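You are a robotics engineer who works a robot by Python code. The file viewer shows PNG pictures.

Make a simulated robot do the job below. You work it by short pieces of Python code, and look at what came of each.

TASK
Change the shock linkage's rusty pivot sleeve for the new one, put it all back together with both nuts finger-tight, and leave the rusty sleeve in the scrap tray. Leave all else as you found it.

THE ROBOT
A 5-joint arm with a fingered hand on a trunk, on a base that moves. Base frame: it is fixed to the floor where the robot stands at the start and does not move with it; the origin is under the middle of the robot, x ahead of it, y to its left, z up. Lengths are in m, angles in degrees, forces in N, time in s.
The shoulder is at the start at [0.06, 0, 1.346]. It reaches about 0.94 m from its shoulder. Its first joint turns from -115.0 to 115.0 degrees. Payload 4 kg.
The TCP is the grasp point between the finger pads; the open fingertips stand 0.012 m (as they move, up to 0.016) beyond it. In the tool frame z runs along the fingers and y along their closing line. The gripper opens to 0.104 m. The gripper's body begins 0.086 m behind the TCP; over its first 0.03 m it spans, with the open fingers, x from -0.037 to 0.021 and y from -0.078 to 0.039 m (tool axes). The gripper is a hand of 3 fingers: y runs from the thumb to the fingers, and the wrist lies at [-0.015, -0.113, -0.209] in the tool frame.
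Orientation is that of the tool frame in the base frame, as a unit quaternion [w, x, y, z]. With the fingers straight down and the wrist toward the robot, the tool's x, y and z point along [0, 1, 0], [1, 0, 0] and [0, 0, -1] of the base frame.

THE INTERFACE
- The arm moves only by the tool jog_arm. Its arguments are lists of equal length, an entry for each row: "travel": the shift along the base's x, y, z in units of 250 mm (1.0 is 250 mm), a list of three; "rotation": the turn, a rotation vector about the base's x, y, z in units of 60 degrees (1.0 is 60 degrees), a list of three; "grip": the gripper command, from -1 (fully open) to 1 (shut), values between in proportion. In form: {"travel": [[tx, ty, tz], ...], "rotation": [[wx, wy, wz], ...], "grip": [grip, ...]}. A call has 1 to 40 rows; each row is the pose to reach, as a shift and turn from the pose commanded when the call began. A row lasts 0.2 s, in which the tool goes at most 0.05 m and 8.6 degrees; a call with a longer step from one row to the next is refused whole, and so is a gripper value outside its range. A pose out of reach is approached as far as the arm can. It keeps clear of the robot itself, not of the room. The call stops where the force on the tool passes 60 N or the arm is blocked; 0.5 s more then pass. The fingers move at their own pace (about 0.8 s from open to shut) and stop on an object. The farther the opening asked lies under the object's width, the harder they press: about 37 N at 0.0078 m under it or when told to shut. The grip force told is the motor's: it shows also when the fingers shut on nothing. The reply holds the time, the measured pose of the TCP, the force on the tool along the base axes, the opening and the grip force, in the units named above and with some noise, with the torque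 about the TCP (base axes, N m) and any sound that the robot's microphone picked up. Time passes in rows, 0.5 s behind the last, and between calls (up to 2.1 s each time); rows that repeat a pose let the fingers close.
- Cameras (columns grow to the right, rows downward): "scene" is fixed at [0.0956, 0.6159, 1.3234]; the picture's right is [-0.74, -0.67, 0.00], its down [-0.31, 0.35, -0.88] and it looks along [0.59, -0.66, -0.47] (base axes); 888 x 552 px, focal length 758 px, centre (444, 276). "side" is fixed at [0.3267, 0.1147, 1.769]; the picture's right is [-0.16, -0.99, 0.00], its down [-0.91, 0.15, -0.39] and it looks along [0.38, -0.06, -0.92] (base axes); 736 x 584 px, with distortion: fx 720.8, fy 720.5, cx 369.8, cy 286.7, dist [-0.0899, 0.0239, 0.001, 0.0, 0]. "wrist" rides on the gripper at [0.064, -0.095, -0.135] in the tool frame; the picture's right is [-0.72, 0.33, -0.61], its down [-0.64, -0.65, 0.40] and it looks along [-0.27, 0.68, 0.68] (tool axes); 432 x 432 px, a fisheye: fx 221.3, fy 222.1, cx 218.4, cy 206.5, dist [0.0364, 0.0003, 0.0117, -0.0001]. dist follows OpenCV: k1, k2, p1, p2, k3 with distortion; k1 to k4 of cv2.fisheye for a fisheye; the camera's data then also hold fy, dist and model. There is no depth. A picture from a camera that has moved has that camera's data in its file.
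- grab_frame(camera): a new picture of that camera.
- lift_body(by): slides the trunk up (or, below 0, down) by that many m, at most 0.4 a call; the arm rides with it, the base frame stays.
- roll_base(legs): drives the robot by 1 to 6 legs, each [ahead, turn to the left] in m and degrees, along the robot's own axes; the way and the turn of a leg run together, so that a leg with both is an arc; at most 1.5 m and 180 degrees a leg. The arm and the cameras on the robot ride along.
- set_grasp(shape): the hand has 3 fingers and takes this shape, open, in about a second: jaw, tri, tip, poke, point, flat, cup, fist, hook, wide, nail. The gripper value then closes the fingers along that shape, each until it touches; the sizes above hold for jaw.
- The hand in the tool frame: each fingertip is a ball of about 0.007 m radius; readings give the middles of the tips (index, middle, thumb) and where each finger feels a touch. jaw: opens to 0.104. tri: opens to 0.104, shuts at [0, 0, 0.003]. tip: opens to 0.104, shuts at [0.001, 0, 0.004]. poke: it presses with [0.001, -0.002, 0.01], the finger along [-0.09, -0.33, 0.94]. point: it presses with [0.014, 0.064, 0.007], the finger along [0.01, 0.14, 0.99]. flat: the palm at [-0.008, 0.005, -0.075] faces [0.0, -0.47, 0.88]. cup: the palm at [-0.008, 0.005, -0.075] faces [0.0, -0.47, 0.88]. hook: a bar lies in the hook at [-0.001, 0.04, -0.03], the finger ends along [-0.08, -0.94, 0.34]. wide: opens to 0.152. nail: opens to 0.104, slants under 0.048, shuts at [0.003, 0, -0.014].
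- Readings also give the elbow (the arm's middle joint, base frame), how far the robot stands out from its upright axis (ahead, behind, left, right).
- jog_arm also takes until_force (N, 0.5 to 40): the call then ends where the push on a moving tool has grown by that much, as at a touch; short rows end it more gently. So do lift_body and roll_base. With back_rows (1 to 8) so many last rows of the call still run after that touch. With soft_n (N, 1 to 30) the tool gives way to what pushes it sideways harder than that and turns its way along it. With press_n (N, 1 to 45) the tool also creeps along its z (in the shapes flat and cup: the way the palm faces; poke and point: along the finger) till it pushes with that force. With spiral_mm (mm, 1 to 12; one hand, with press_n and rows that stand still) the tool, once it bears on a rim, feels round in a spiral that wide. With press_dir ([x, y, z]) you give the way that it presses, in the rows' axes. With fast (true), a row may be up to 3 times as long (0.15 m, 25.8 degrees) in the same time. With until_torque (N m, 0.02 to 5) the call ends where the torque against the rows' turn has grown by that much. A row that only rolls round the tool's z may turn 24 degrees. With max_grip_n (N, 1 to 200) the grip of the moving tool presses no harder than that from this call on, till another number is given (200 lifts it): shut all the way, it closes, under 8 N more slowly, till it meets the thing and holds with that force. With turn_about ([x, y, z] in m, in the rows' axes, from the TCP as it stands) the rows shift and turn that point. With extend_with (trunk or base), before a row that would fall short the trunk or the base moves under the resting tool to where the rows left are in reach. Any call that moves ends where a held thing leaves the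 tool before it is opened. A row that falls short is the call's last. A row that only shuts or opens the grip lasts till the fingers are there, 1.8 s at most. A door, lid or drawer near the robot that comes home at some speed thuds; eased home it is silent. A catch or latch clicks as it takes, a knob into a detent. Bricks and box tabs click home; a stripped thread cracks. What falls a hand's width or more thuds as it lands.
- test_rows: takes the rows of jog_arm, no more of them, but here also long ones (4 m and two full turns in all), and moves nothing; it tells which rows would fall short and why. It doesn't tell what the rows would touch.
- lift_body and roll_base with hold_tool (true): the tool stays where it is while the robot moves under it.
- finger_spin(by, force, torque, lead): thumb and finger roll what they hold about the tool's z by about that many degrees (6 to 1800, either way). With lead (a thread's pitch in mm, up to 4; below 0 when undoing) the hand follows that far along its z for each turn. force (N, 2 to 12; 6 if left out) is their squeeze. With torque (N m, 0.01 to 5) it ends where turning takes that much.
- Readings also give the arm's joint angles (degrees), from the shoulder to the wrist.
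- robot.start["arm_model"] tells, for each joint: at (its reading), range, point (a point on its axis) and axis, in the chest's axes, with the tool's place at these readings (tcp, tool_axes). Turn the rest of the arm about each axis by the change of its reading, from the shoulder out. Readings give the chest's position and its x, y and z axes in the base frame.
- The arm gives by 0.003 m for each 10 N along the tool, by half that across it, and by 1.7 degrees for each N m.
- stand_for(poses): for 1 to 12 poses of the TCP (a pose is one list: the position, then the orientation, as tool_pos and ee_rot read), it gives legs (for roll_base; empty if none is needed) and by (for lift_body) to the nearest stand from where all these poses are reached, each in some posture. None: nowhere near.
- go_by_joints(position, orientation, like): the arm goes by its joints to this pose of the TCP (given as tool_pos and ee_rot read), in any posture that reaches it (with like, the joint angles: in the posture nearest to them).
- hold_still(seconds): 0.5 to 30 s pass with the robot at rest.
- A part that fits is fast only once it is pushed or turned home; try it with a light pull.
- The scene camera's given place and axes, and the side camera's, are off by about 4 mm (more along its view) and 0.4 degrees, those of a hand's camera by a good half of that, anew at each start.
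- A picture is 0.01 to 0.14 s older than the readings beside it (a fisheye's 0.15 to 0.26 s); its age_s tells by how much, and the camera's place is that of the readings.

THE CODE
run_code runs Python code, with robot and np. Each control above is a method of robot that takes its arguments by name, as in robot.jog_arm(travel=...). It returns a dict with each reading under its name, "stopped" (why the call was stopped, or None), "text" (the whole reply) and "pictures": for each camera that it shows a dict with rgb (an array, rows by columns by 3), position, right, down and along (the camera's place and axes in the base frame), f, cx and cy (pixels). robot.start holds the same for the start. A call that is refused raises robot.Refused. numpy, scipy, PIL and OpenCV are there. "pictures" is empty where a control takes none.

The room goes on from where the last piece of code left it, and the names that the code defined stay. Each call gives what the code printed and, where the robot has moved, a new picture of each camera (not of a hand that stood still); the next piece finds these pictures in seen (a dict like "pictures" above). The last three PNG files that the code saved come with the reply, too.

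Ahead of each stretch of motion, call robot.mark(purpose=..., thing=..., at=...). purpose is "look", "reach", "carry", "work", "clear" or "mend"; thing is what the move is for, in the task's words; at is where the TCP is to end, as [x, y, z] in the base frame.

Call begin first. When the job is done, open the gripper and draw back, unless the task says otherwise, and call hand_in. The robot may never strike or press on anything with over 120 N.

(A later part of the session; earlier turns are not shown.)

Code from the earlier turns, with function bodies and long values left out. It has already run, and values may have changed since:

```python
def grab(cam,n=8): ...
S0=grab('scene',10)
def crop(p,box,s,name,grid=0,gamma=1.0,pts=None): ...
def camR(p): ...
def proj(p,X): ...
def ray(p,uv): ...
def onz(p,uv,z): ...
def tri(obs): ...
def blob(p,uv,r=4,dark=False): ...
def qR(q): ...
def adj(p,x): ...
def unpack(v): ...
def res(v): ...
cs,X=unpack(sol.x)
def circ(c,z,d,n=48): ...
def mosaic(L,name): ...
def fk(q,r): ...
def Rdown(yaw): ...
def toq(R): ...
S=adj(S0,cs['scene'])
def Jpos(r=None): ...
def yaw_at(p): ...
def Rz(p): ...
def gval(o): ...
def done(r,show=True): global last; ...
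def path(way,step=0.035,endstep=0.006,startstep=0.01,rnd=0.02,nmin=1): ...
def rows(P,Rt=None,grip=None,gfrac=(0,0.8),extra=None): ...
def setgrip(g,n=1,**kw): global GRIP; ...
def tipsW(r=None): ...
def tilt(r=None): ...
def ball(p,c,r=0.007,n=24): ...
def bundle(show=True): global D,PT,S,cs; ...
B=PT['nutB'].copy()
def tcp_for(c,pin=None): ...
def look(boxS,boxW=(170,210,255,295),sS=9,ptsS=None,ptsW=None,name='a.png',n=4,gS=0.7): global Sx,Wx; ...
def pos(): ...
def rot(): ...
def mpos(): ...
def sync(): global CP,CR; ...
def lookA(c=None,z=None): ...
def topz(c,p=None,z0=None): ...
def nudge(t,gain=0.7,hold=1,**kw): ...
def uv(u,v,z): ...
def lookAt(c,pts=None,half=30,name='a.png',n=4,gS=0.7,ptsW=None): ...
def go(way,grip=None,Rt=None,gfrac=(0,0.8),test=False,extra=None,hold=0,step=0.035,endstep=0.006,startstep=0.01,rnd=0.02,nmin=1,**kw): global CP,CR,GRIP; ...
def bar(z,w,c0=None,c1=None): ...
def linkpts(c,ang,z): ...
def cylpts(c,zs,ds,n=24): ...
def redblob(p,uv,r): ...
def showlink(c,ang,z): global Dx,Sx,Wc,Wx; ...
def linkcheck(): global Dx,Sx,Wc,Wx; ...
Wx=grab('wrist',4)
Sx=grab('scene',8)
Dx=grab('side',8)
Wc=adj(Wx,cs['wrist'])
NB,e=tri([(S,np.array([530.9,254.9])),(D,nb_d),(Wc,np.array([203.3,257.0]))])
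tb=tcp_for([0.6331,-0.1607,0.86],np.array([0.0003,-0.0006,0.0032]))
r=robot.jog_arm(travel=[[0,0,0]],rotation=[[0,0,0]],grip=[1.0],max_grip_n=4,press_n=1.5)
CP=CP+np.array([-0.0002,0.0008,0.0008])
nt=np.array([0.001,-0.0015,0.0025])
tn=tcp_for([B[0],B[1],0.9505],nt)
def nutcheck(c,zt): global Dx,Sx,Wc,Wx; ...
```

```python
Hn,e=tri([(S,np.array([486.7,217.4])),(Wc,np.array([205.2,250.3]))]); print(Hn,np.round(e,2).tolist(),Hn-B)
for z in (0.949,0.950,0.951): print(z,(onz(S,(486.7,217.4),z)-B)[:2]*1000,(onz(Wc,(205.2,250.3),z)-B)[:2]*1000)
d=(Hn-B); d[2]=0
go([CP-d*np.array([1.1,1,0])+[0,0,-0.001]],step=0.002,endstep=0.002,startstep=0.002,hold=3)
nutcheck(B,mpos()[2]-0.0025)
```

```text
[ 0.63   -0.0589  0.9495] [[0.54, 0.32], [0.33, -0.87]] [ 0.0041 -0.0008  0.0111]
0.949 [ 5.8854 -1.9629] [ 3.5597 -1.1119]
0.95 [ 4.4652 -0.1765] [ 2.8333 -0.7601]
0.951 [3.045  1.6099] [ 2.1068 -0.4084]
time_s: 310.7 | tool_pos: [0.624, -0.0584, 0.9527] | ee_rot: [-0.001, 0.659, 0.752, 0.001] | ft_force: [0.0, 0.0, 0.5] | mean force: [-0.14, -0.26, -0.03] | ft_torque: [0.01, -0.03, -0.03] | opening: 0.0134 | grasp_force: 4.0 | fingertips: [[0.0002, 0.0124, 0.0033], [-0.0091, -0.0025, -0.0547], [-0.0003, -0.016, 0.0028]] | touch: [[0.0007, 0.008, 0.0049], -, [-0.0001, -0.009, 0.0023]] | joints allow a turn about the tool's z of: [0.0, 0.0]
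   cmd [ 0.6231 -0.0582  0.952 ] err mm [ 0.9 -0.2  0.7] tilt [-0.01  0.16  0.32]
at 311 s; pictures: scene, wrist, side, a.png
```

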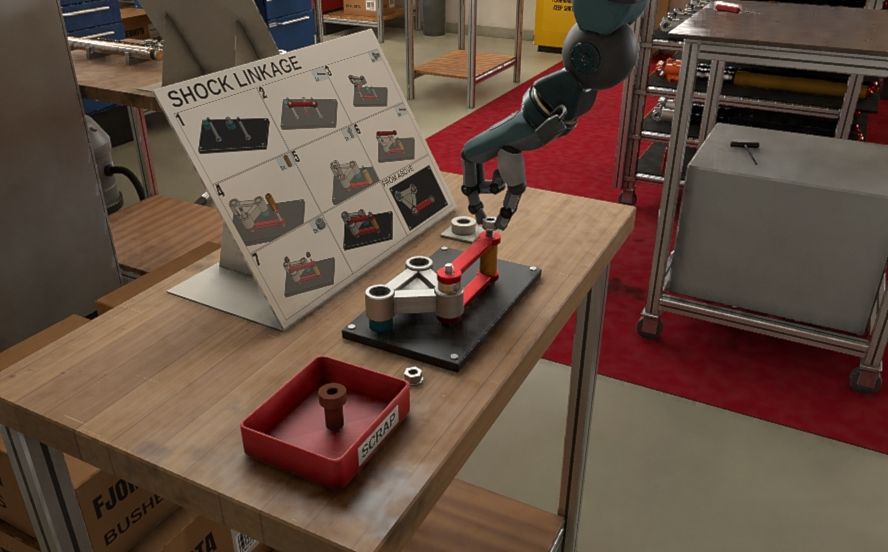

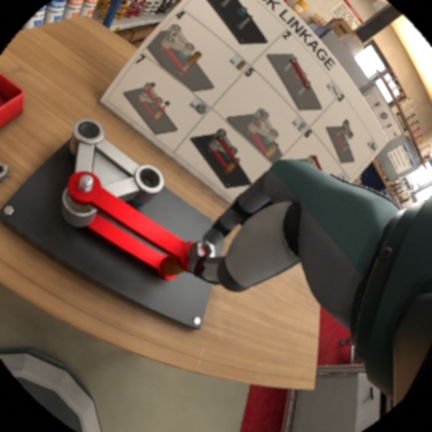

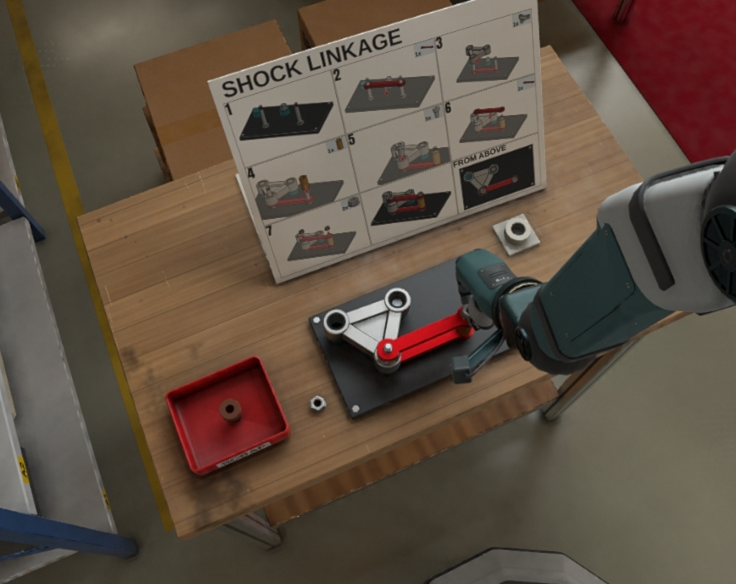

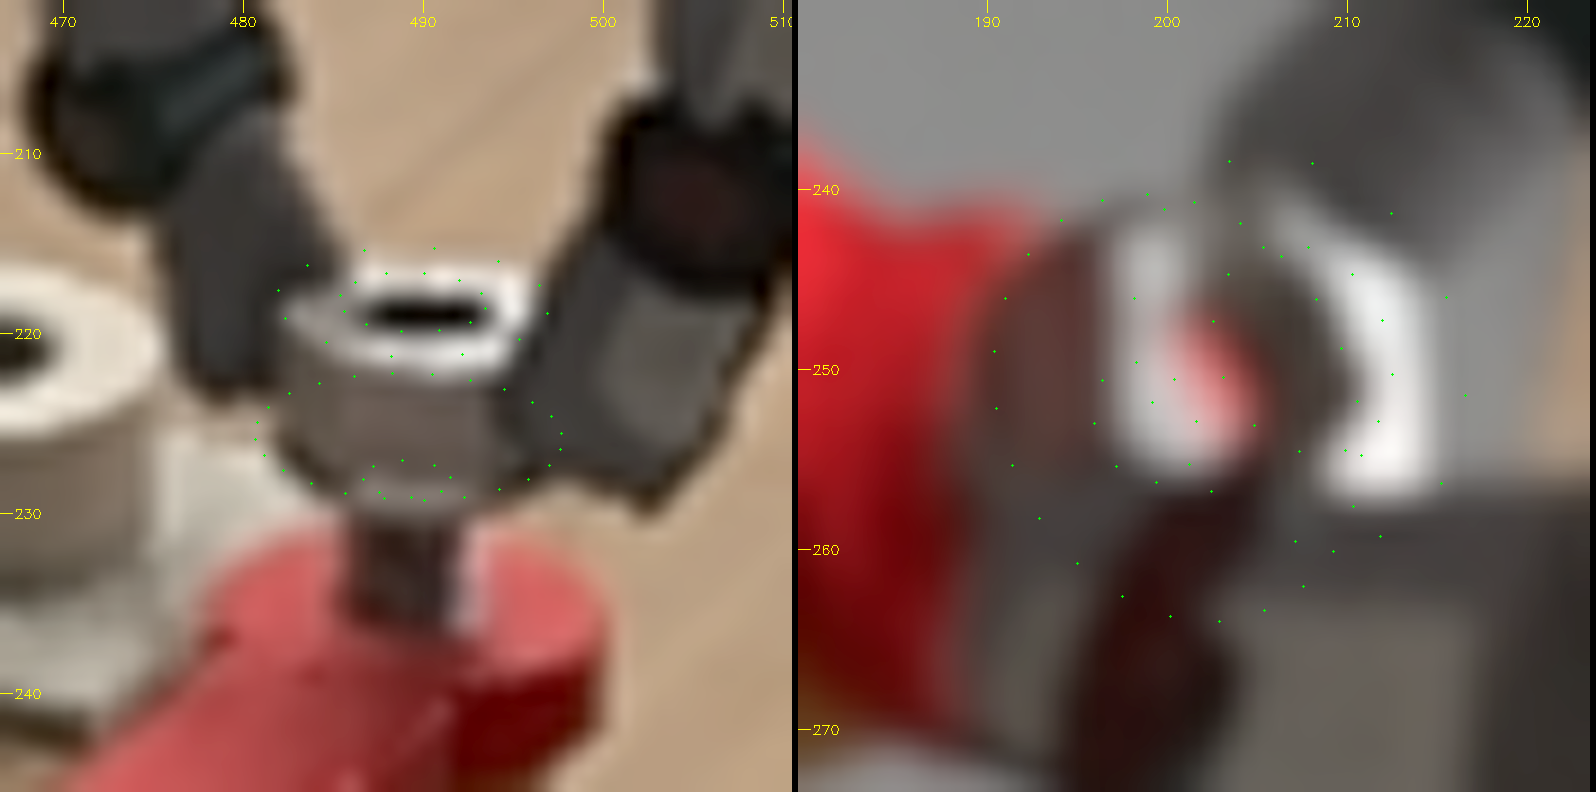

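```python
go([CP+[0.0007,0,-0.0015],CP+[0.0007,0,-0.009]],step=0.0012,endstep=0.0012,startstep=0.0012,rnd=0.001,until_force=2.5)
nutcheck(B,0.9445); topz(B)
```

```text
time_s: 312.5 | tool_pos: [0.6252, -0.0575, 0.9482] | ee_rot: [0.0, 0.659, 0.752, 0.001] | ft_force: [0.5, -0.4, -3.3] | ft_torque: [-0.04, -0.02, 0.0] | opening: 0.0143 | grasp_force: 4.5 | fingertips: [[-0.0006, 0.0141, 0.0043], [-0.0091, -0.0025, -0.0547], [0.0013, -0.0136, 0.0034]] | touch: [[-0.0005, 0.0087, 0.0041], -, [0.0011, -0.0072, 0.0022]] | joints allow a turn about the tool's z of: [0.0, 0.0] | stopped in row 6: the force on the tool changed by as much as was asked; the commanded pose now lies on the row's line, as far along as the tool got
   cmd [ 0.6238 -0.0582  0.9482] err mm [ 1.4  0.7 -0. ] tilt [-0.09  0.08  0.4 ]
[213 214 215 216 217 218 219 220 221 222 223 224 225 226 227 228 229 230 231 232 233 234 235]
[108 112 113 111 108 108 133 199  97   8  47 117 119  74  66  66  63  63  64  50  75  52  27]
px/mm [ 0.0243 -0.7404]
at 313 s; pictures: scene, wrist, side, a.png
```

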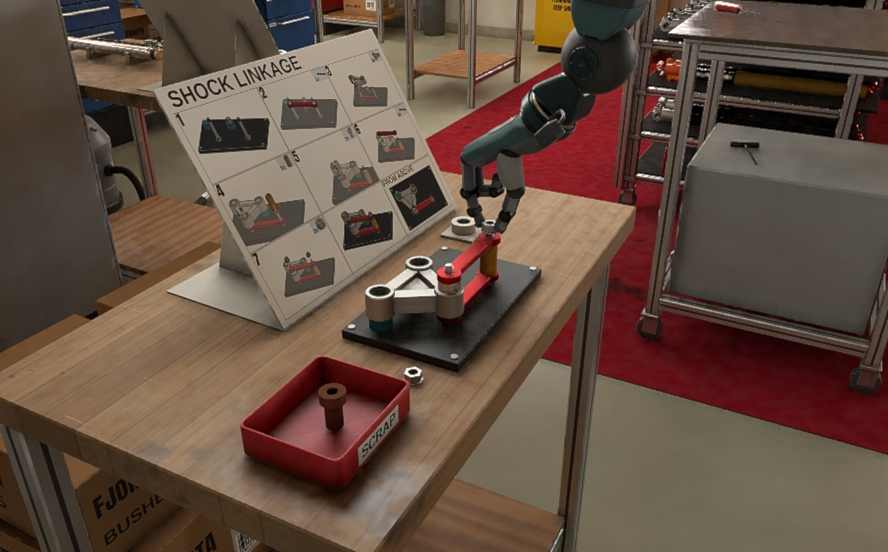

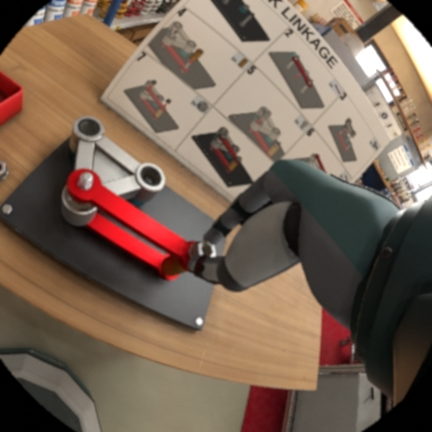

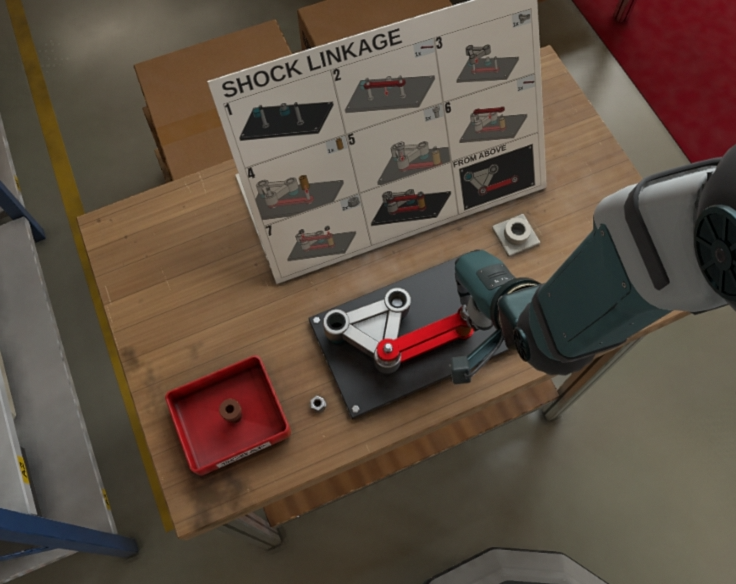

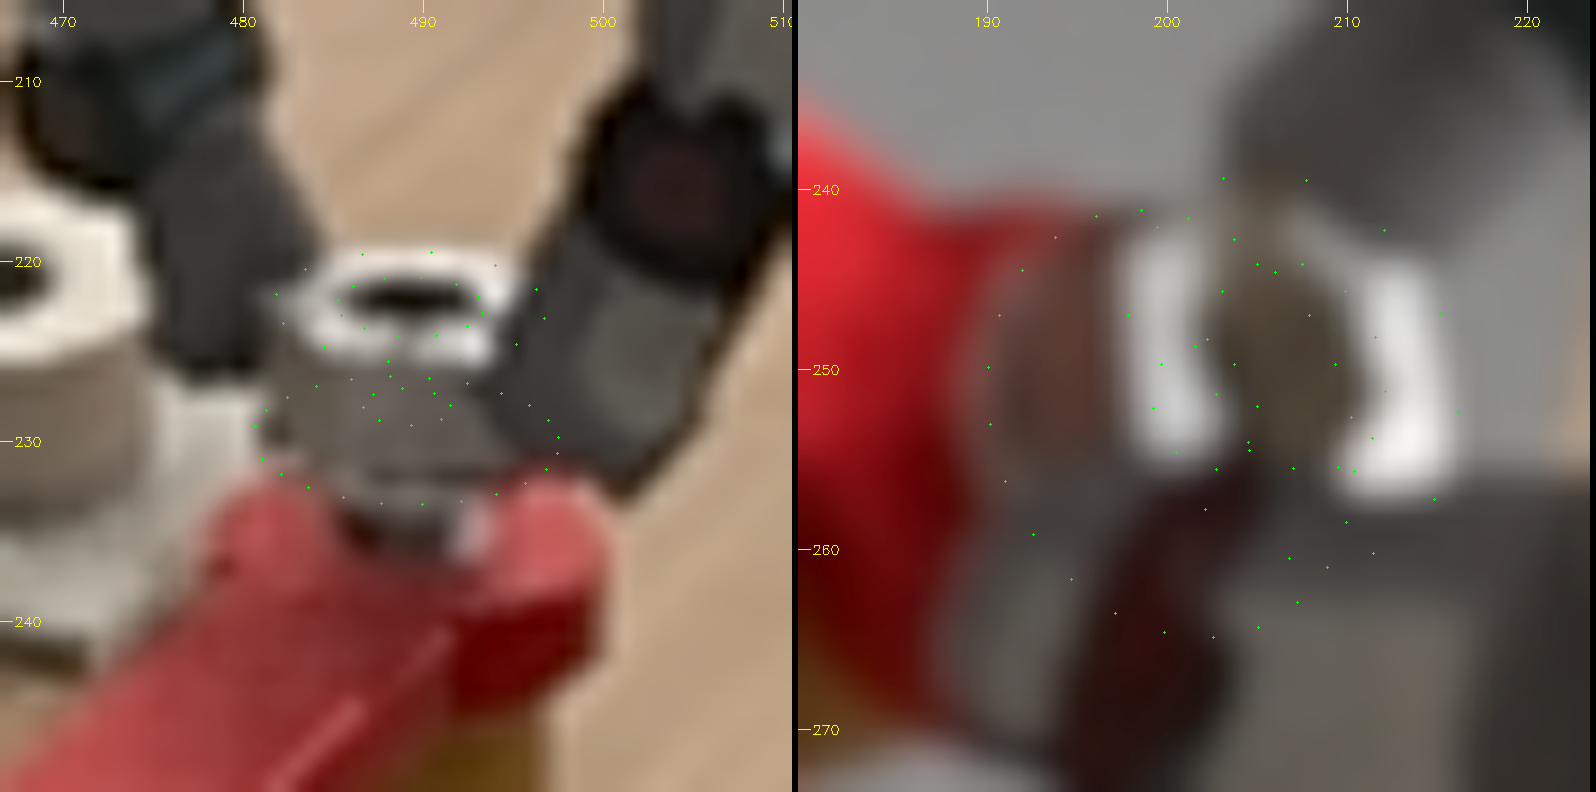

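```python
robot.mark(purpose='work',thing='right nut (screw it on)',at=[0.6265,-0.0584,0.940])
setgrip(gval(0.023))
go([[0.6250,-0.0584,0.9436]],step=0.003,hold=2)
r=done(robot.finger_spin(by=360,force=5))
lookA(B); topz(B)
```

```text
time_s: 313.8 | tool_pos: [0.6237, -0.0583, 0.9473] | ee_rot: [0.0, 0.659, 0.752, 0.001] | ft_force: [0.1, 0.2, -0.1] | mean force: [0.2, -0.13, -0.61] | ft_torque: [-0.02, 0.0, 0.02] | opening: 0.0237 | grasp_force: 0.0 | fingertips: [[-0.0005, 0.0194, 0.004], [-0.0092, -0.0046, -0.0492], [0.0003, -0.0194, 0.0025]] | joints allow a turn about the tool's z of: [0.0, 0.0]
time_s: 314.8 | tool_pos: [0.6262, -0.059, 0.9425] | ee_rot: [0.0, 0.659, 0.752, 0.001] | ft_force: [-0.7, -1.0, -0.1] | mean force: [-0.07, 0.0, -0.36] | ft_torque: [0.0, -0.01, -0.03] | opening: 0.024 | grasp_force: 0.1 | fingertips: [[-0.0005, 0.0194, 0.004], [-0.0086, -0.0034, -0.0483], [0.0003, -0.0194, 0.0025]] | joints allow a turn about the tool's z of: [0.0, 0.0]
   cmd [ 0.625  -0.0584  0.9436] err mm [ 1.2 -0.6 -1.1] tilt [-0.09  0.08  0.21]
time_s: 337.3 | tool_pos: [0.6261, -0.0591, 0.9425] | ee_rot: [0.0, 0.659, 0.752, 0.001] | ft_force: [-0.1, -0.6, 0.2] | mean force: [0.97, 0.21, 1.59] | ft_torque: [0.02, 0.01, 0.03] | opening: 0.022 | grasp_force: 0.0 | fingertips: [[0.0063, 0.0183, 0.0043], [-0.008, -0.0044, -0.0479], [-0.0074, -0.0188, 0.0032]] | fingers rolled: 359.0 | strokes: 10
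[213 214 215 216 217 218 219 220 221 222 223 224 225 226 227 228 229 230 231 232 233 234 235]
[107 110 112 110 107 108 108 116 147 132  54  12  84 180 111  54  52  53  52  51  58  74  51]
px/mm [ 0.0243 -0.7404]
at 337 s; pictures: scene, wrist, side, a.png
```

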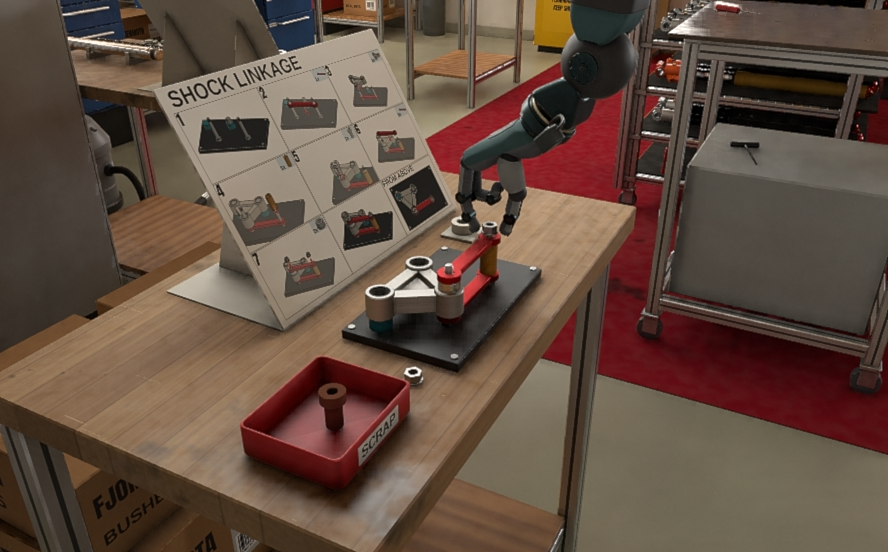

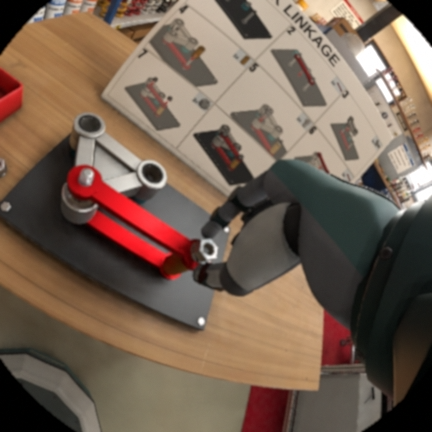

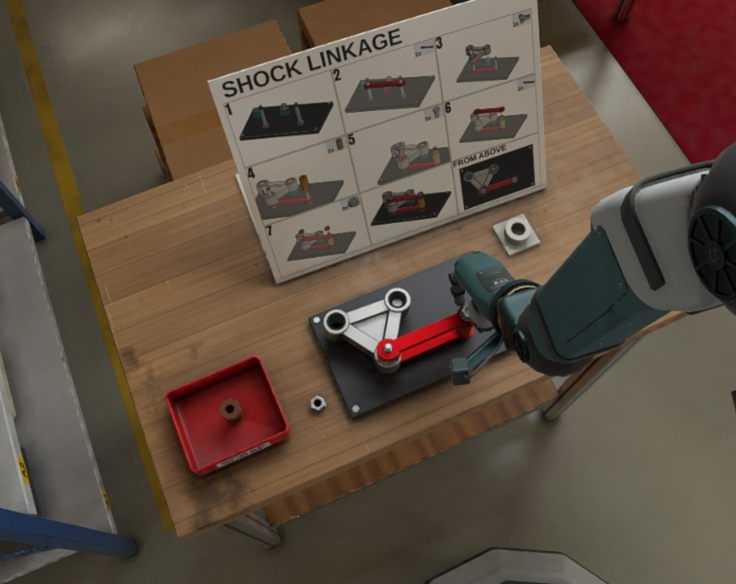

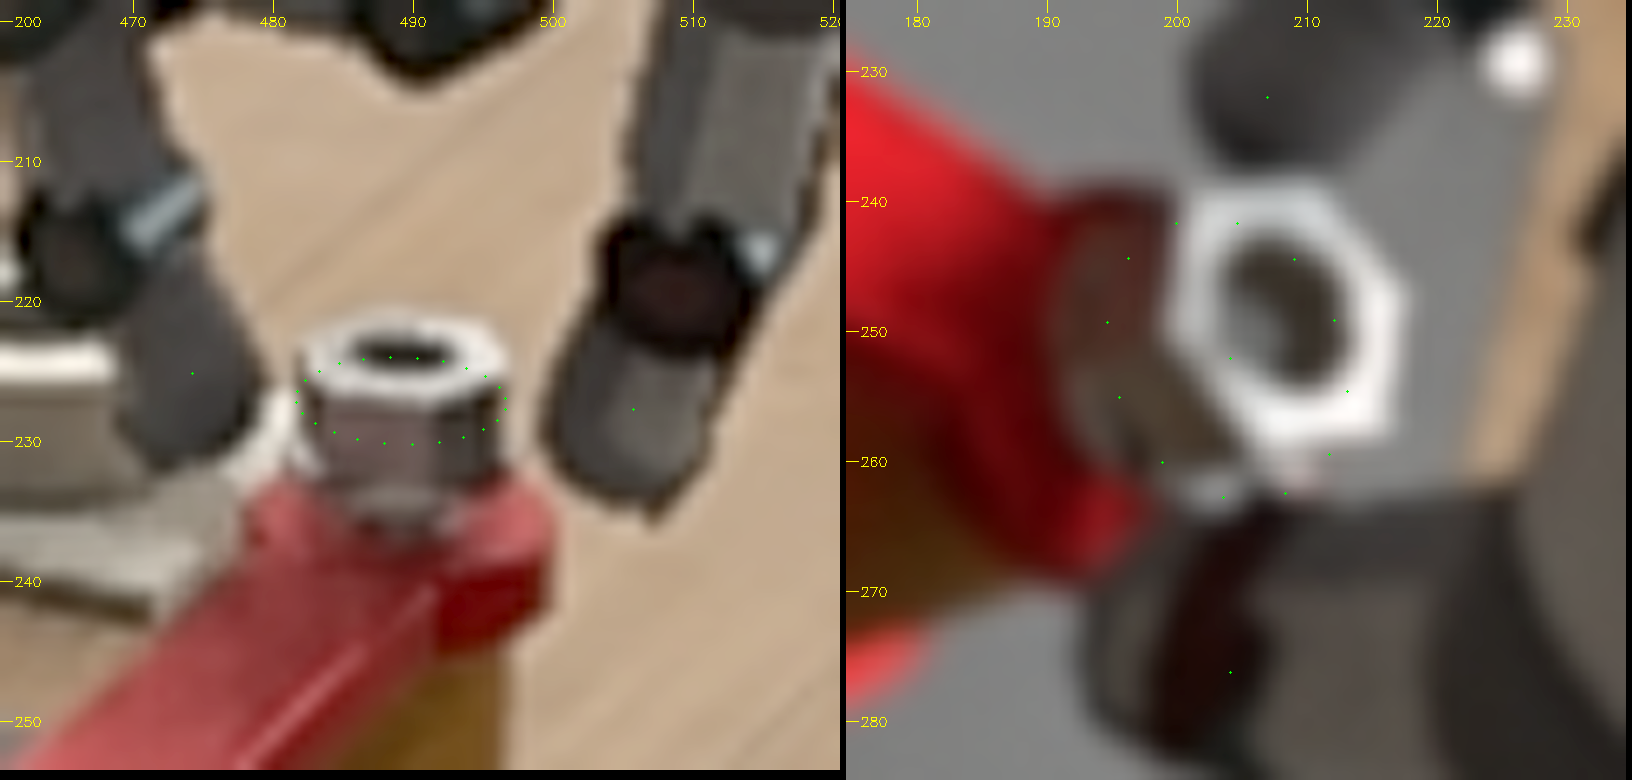

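```python
GRIP=gval(0.023)
go([CP+[0.0005,0.0006,-0.0017]],step=0.003,hold=1)
r=done(robot.finger_spin(by=360,force=5))
lookA(B); topz(B)
```

```text
time_s: 338.1 | tool_pos: [0.6258, -0.0594, 0.9407] | ee_rot: [-0.001, 0.659, 0.752, 0.001] | ft_force: [0.6, 0.0, 0.2] | ft_torque: [-0.01, -0.01, 0.01] | opening: 0.0236 | grasp_force: 0.0 | fingertips: [[-0.0005, 0.0197, 0.0038], [-0.0074, -0.0041, -0.0471], [-0.0001, -0.0199, 0.0039]] | joints allow a turn about the tool's z of: [0.0, 0.0]
   cmd [ 0.6255 -0.0578  0.9419] err mm [ 0.3 -1.6 -1.2] tilt [-0.01  0.16  0.17]
time_s: 360.6 | tool_pos: [0.6259, -0.0592, 0.9407] | ee_rot: [-0.001, 0.659, 0.752, 0.001] | ft_force: [0.1, -0.2, -0.2] | mean force: [0.58, -0.06, 0.96] | ft_torque: [-0.01, -0.02, -0.01] | opening: 0.0229 | grasp_force: 0.1 | fingertips: [[0.007, 0.017, 0.0043], [-0.0078, -0.0027, -0.0473], [-0.0074, -0.0186, 0.0033]] | fingers rolled: 358.0 | strokes: 10
[213 214 215 216 217 218 219 220 221 222 223 224 225 226 227 228 229 230 231 232 233 234 235]
[108 111 113 112 107 106 106 105 104 137 197  96  10  50 132 154  74  38  42  43  45  42  38]
px/mm [ 0.0243 -0.7404]
at 361 s; pictures: scene, wrist, side, a.png
```

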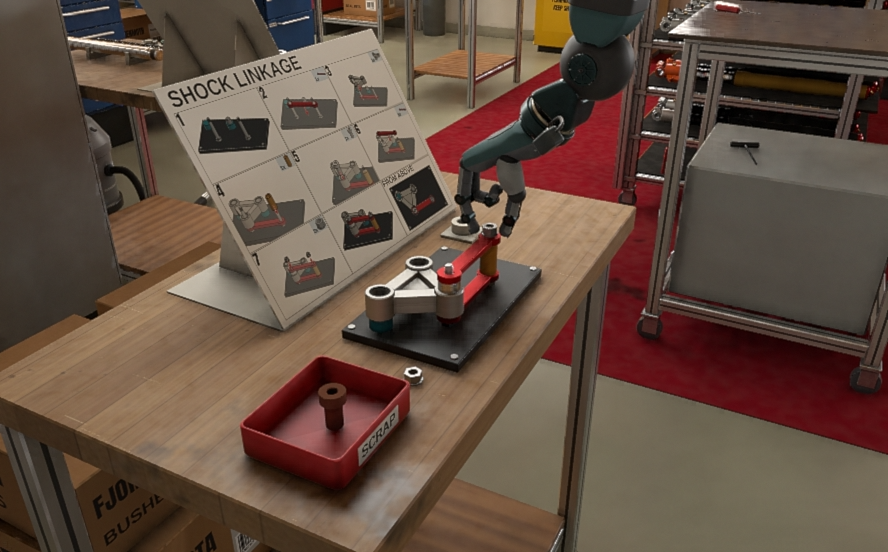

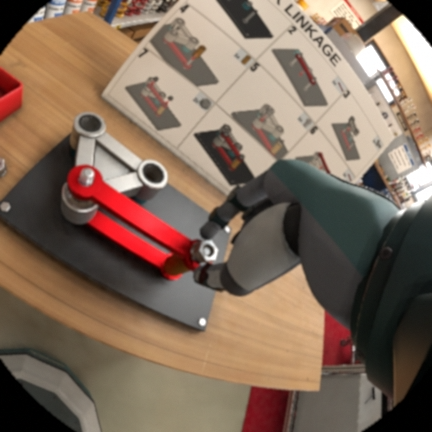

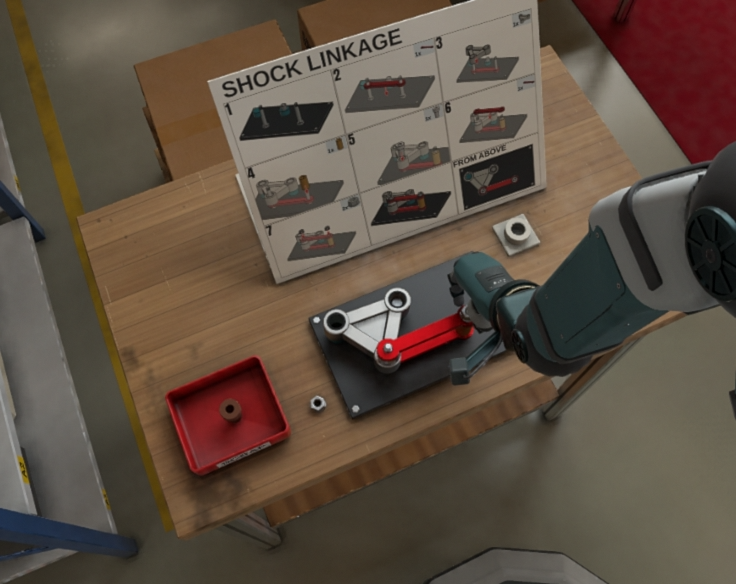

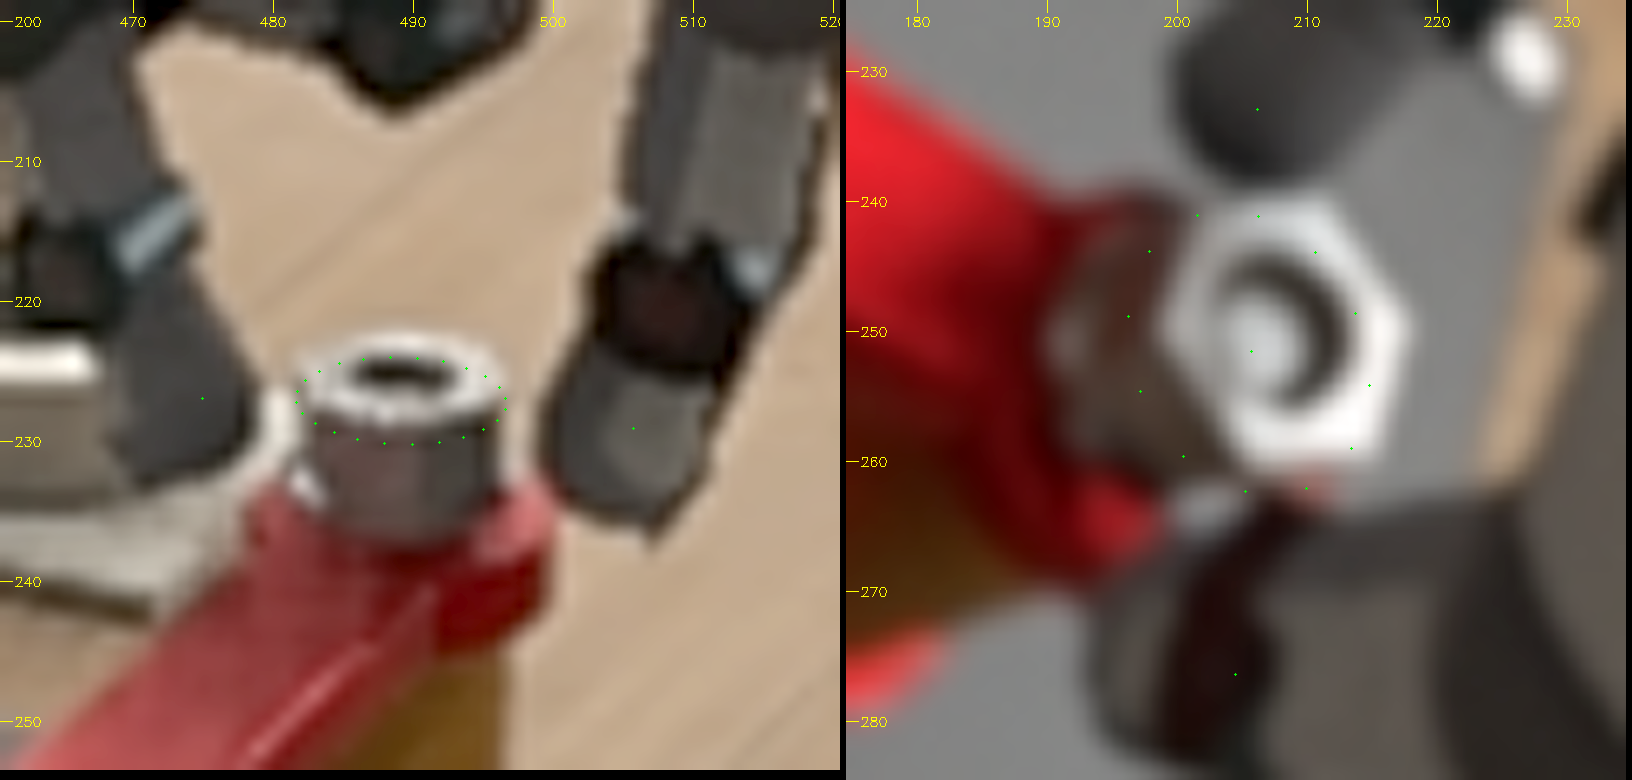

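```python
r=done(robot.finger_spin(by=400,force=5))
lookA(B); topz(B); topz(B,S0)
```

```text
time_s: 367.9 | tool_pos: [0.626, -0.0592, 0.9408] | ee_rot: [-0.001, 0.659, 0.752, 0.001] | ft_force: [-0.1, -0.7, -0.4] | mean force: [-0.88, -0.42, 0.02] | ft_torque: [0.0, 0.02, 0.02] | opening: 0.024 | grasp_force: 0.3 | fingertips: [[0.0014, 0.019, 0.0038], [-0.0082, -0.0033, -0.0477], [0.0001, -0.0201, 0.0024]] | fingers rolled: 83.0 | strokes: 2 | stopped: it turns too hard, or the strokes slip, at about 0.04 N m
[213 214 215 216 217 218 219 220 221 222 223 224 225 226 227 228 229 230 231 232 233 234 235]
[108 111 113 111 108 107 107 106 103 117 156 112  34  55 148 172  82  43  50  51  53  49  52]
px/mm [ 0.0243 -0.7404]
[213 214 215 216 217 218 219 220 221 222 223 224 225 226 227 228 229 230 231 232 233 234 235]
[108 111 113 111 107 107 106 104 102 101 127 201 138  84 185 212 214 143  60  43  47  44  39]
px/mm [ 0.0243 -0.7404]
at 368 s; pictures: scene, wrist, side, a.png
```

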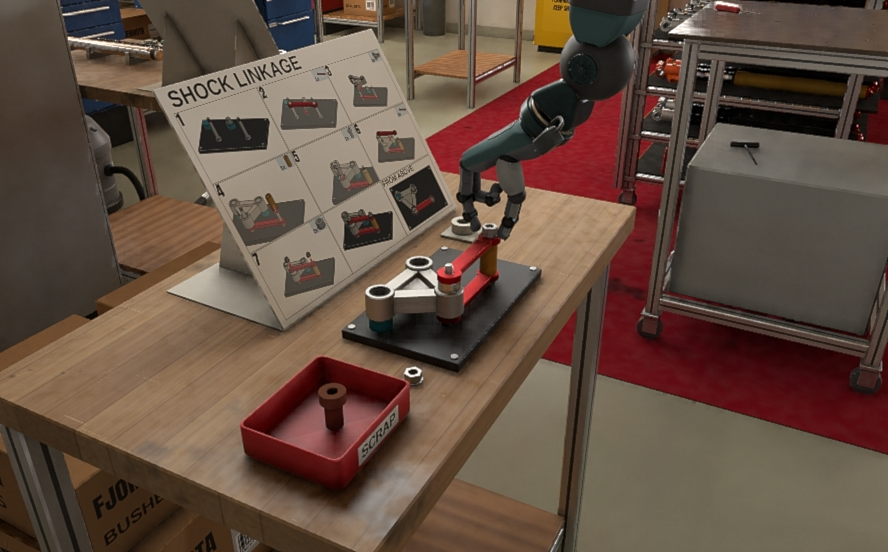

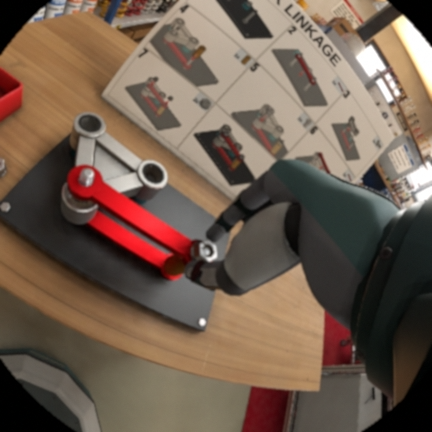

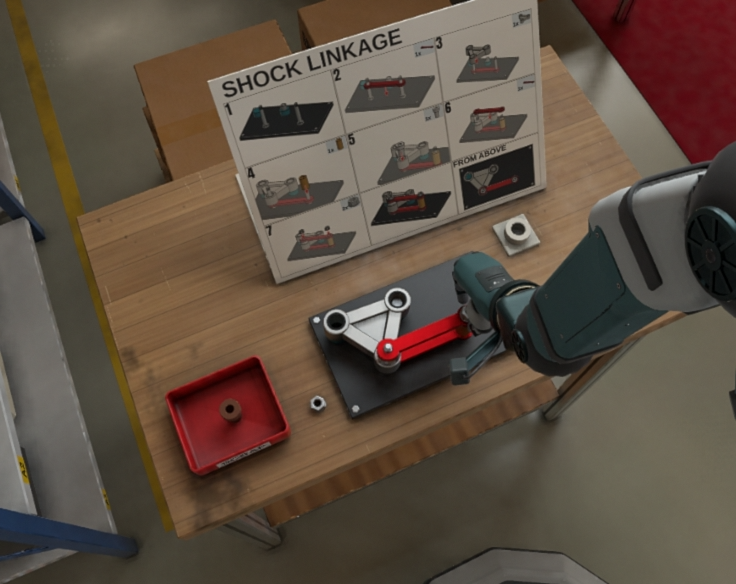

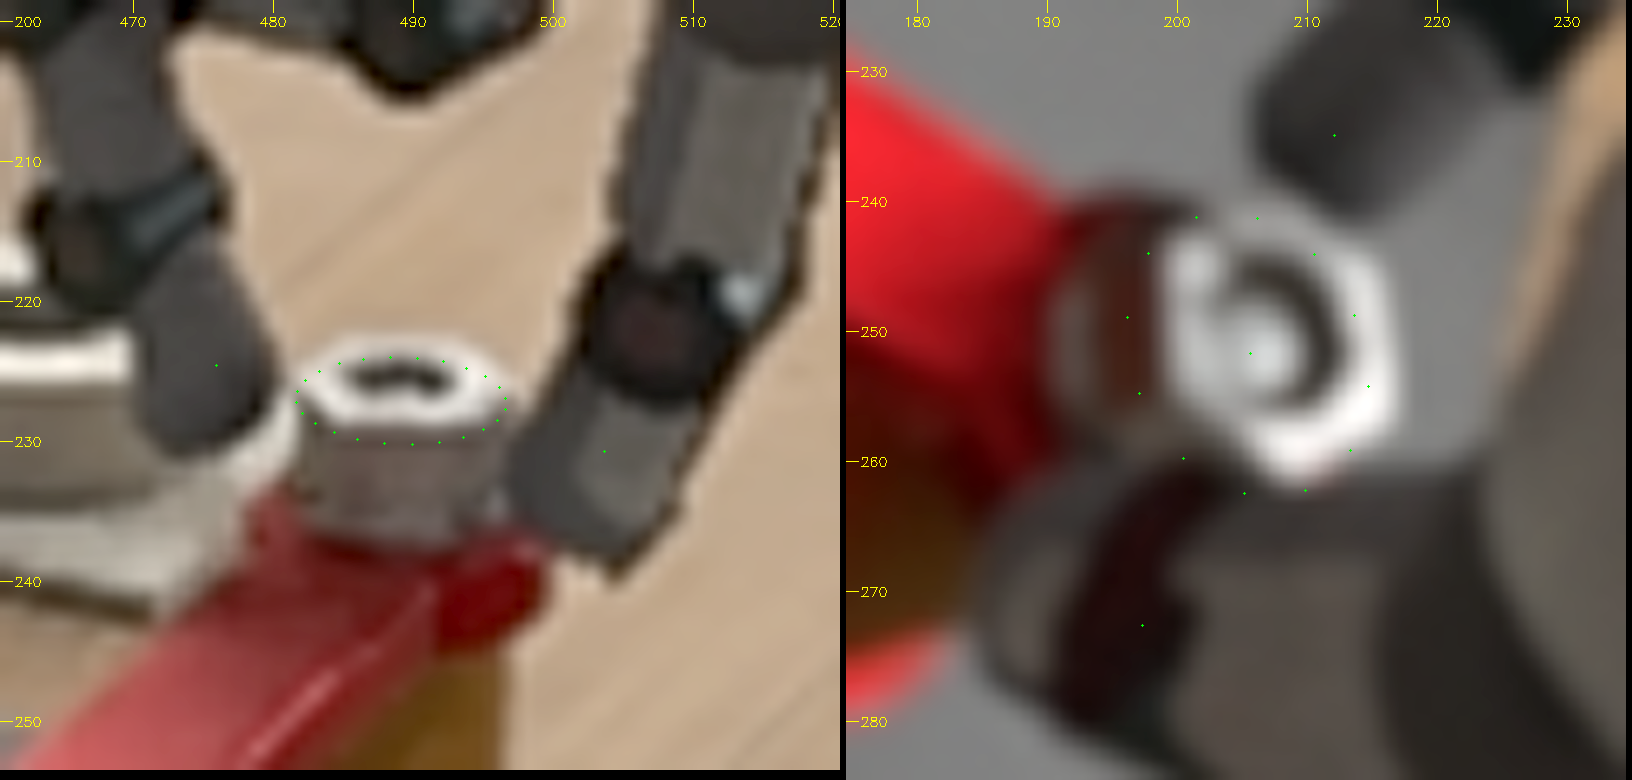

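```python
r=done(robot.finger_spin(by=360,force=6))
lookA(B); topz(B)
```

```text
time_s: 386.5 | tool_pos: [0.6259, -0.0592, 0.9408] | ee_rot: [-0.001, 0.659, 0.752, 0.001] | ft_force: [-0.1, 0.3, 0.3] | mean force: [-0.24, -0.13, 0.28] | ft_torque: [0.01, -0.02, 0.0] | opening: 0.0214 | grasp_force: 0.2 | fingertips: [[0.0, 0.018, 0.004], [-0.0085, -0.0024, -0.0481], [0.0001, -0.0201, 0.0024]] | fingers rolled: 335.0 | strokes: 8 | stopped: it turns too hard, or the strokes slip, at about 0.09 N m
[213 214 215 216 217 218 219 220 221 222 223 224 225 226 227 228 229 230 231 232 233 234 235]
[108 111 113 111 108 107 107 105 102 105 118 155 124  72 151 175 167 126  58  41  44  40  35]
px/mm [ 0.0243 -0.7404]
at 386 s; pictures: scene, wrist, side, a.png
```

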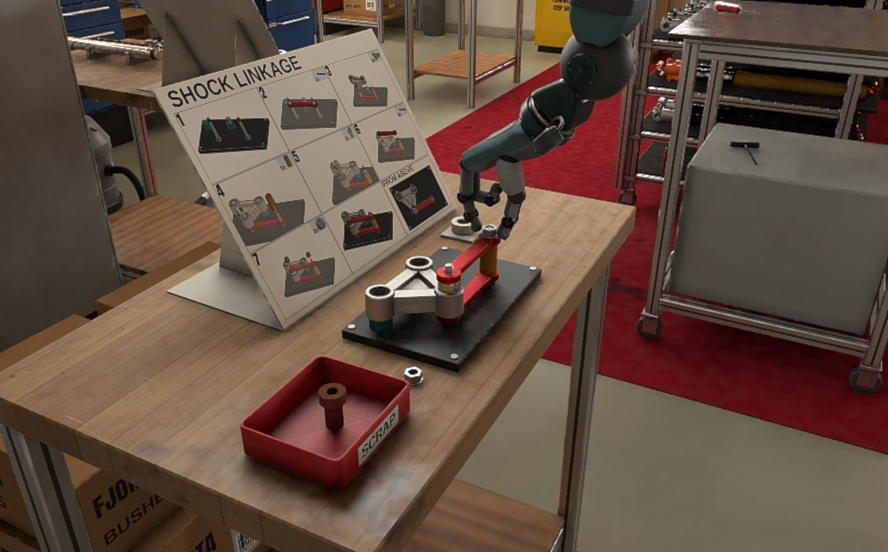

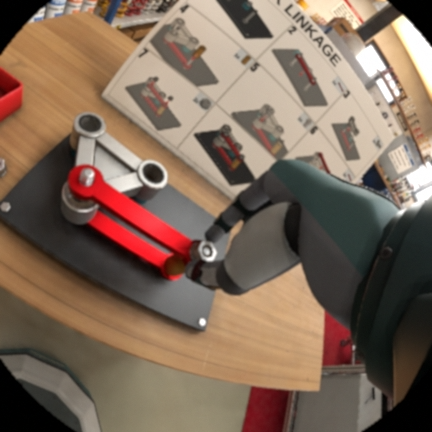

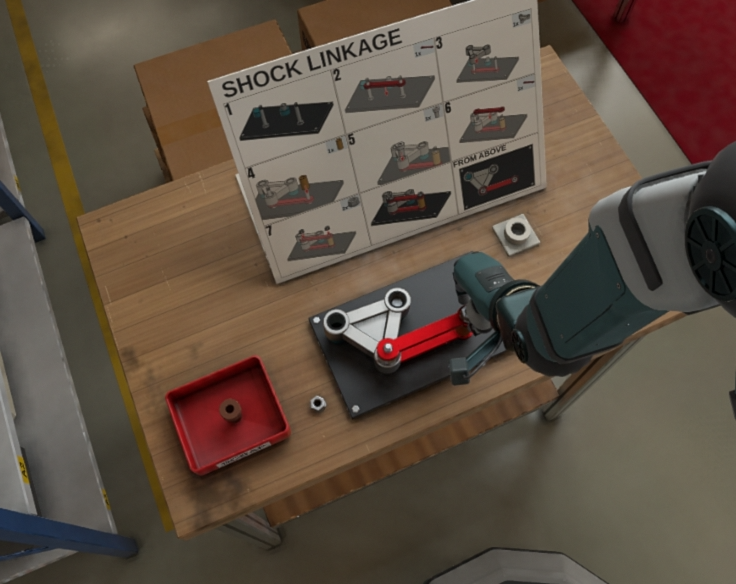

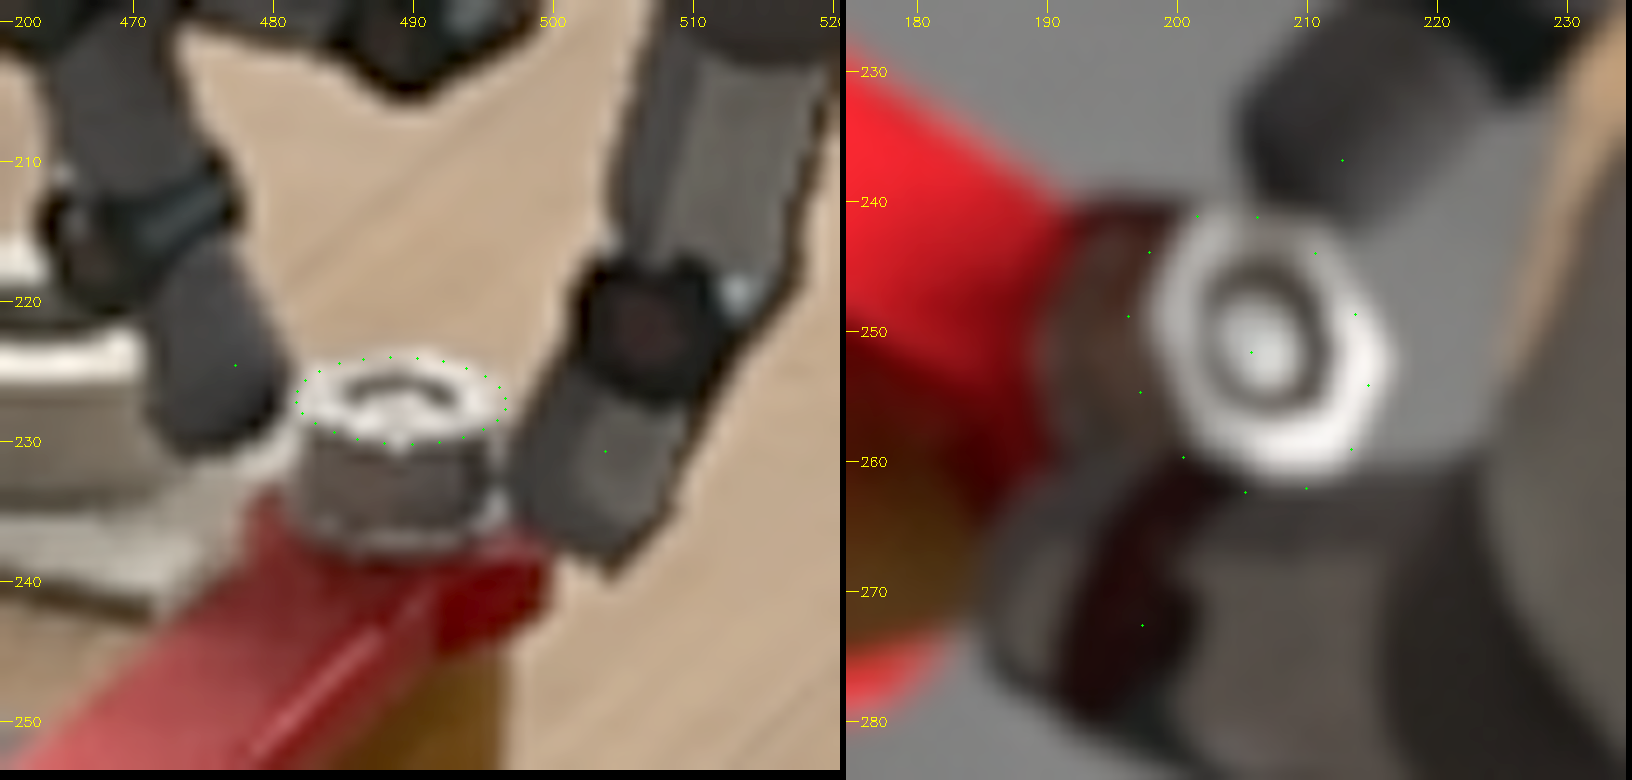

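```python
Sa=grab('scene',8); Wa=grab('wrist',8)
r=done(robot.finger_spin(by=90,force=10))
Sb=grab('scene',8); Wb=grab('wrist',8)
def cmp(Sa,Sb,Wa,Wb,c):
    u,v=proj(S,c)[0]; u=int(u); v=int(v)
    mosaic([crop(p,(u-14,v-10,u+14,v+16),16,None,gamma=0.8) for p in (Sa,Sb)]+[crop(p,(190,236,222,268),14,None,gamma=0.8) for p in (Wa,Wb)],'a.png')
cmp(Sa,Sb,Wa,Wb,B)
```

```text
time_s: 397.3 | tool_pos: [0.6259, -0.0592, 0.9407] | ee_rot: [-0.001, 0.659, 0.752, 0.001] | ft_force: [0.5, 0.1, 0.1] | mean force: [-0.24, -0.09, 0.15] | ft_torque: [0.0, 0.03, 0.01] | opening: 0.0212 | grasp_force: 0.1 | fingertips: [[0.0047, 0.0181, 0.0041], [-0.0087, -0.003, -0.0478], [-0.0053, -0.0191, 0.004]] | fingers rolled: 93.0 | strokes: 4
at 397 s; pictures: scene, wrist, side, a.png
```

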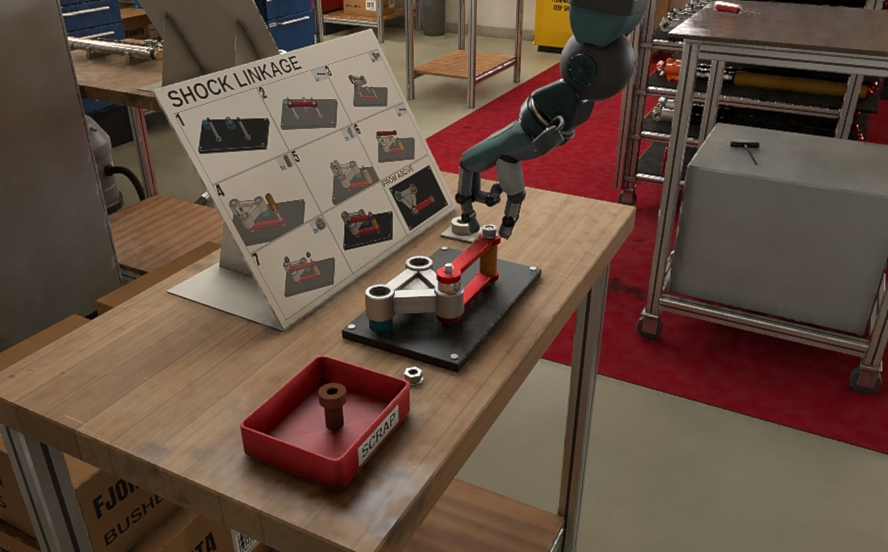

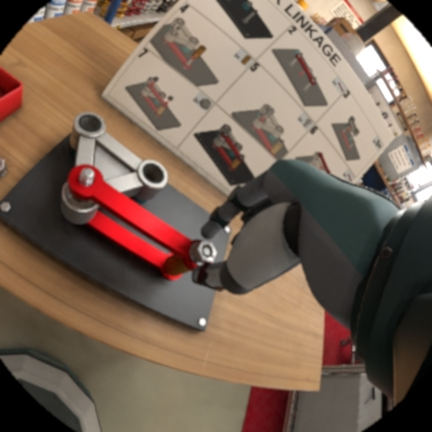

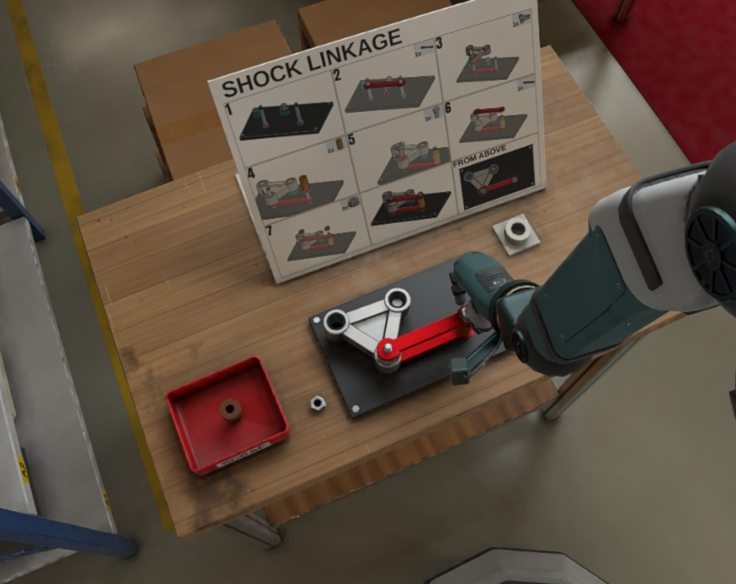

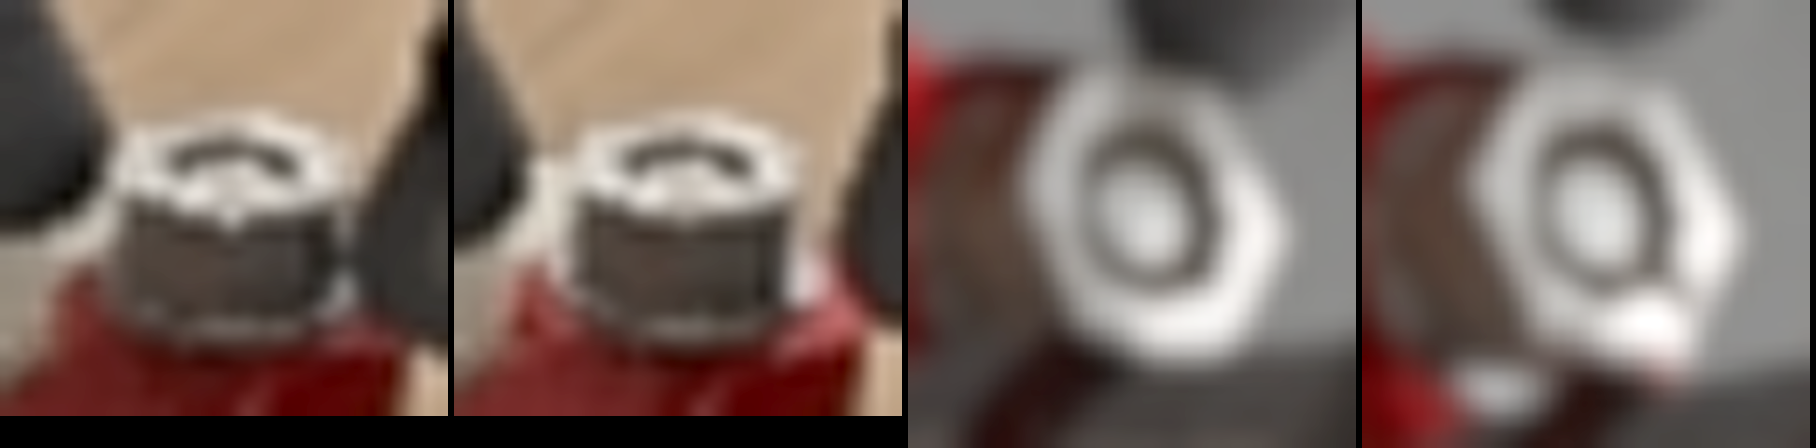

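```python
for p in (S0,Sa,Sb):
    g=p['fl'].min(2); print(np.round(g[221:233,487:492].mean(1)).astype(int))
mosaic([crop(p,(475,217,503,243),20,None,gamma=0.8) for p in (S0,Sa,Sb)],'a.png')
```

```text
[102 102 124 194 156  85 167 215 214 129  52  42]
[103 105 118 157 137  71 136 180 176 112  50  42]
[102 104 118 158 141  73 138 182 177 100  42  40]
at 397 s; pictures: a.png
```

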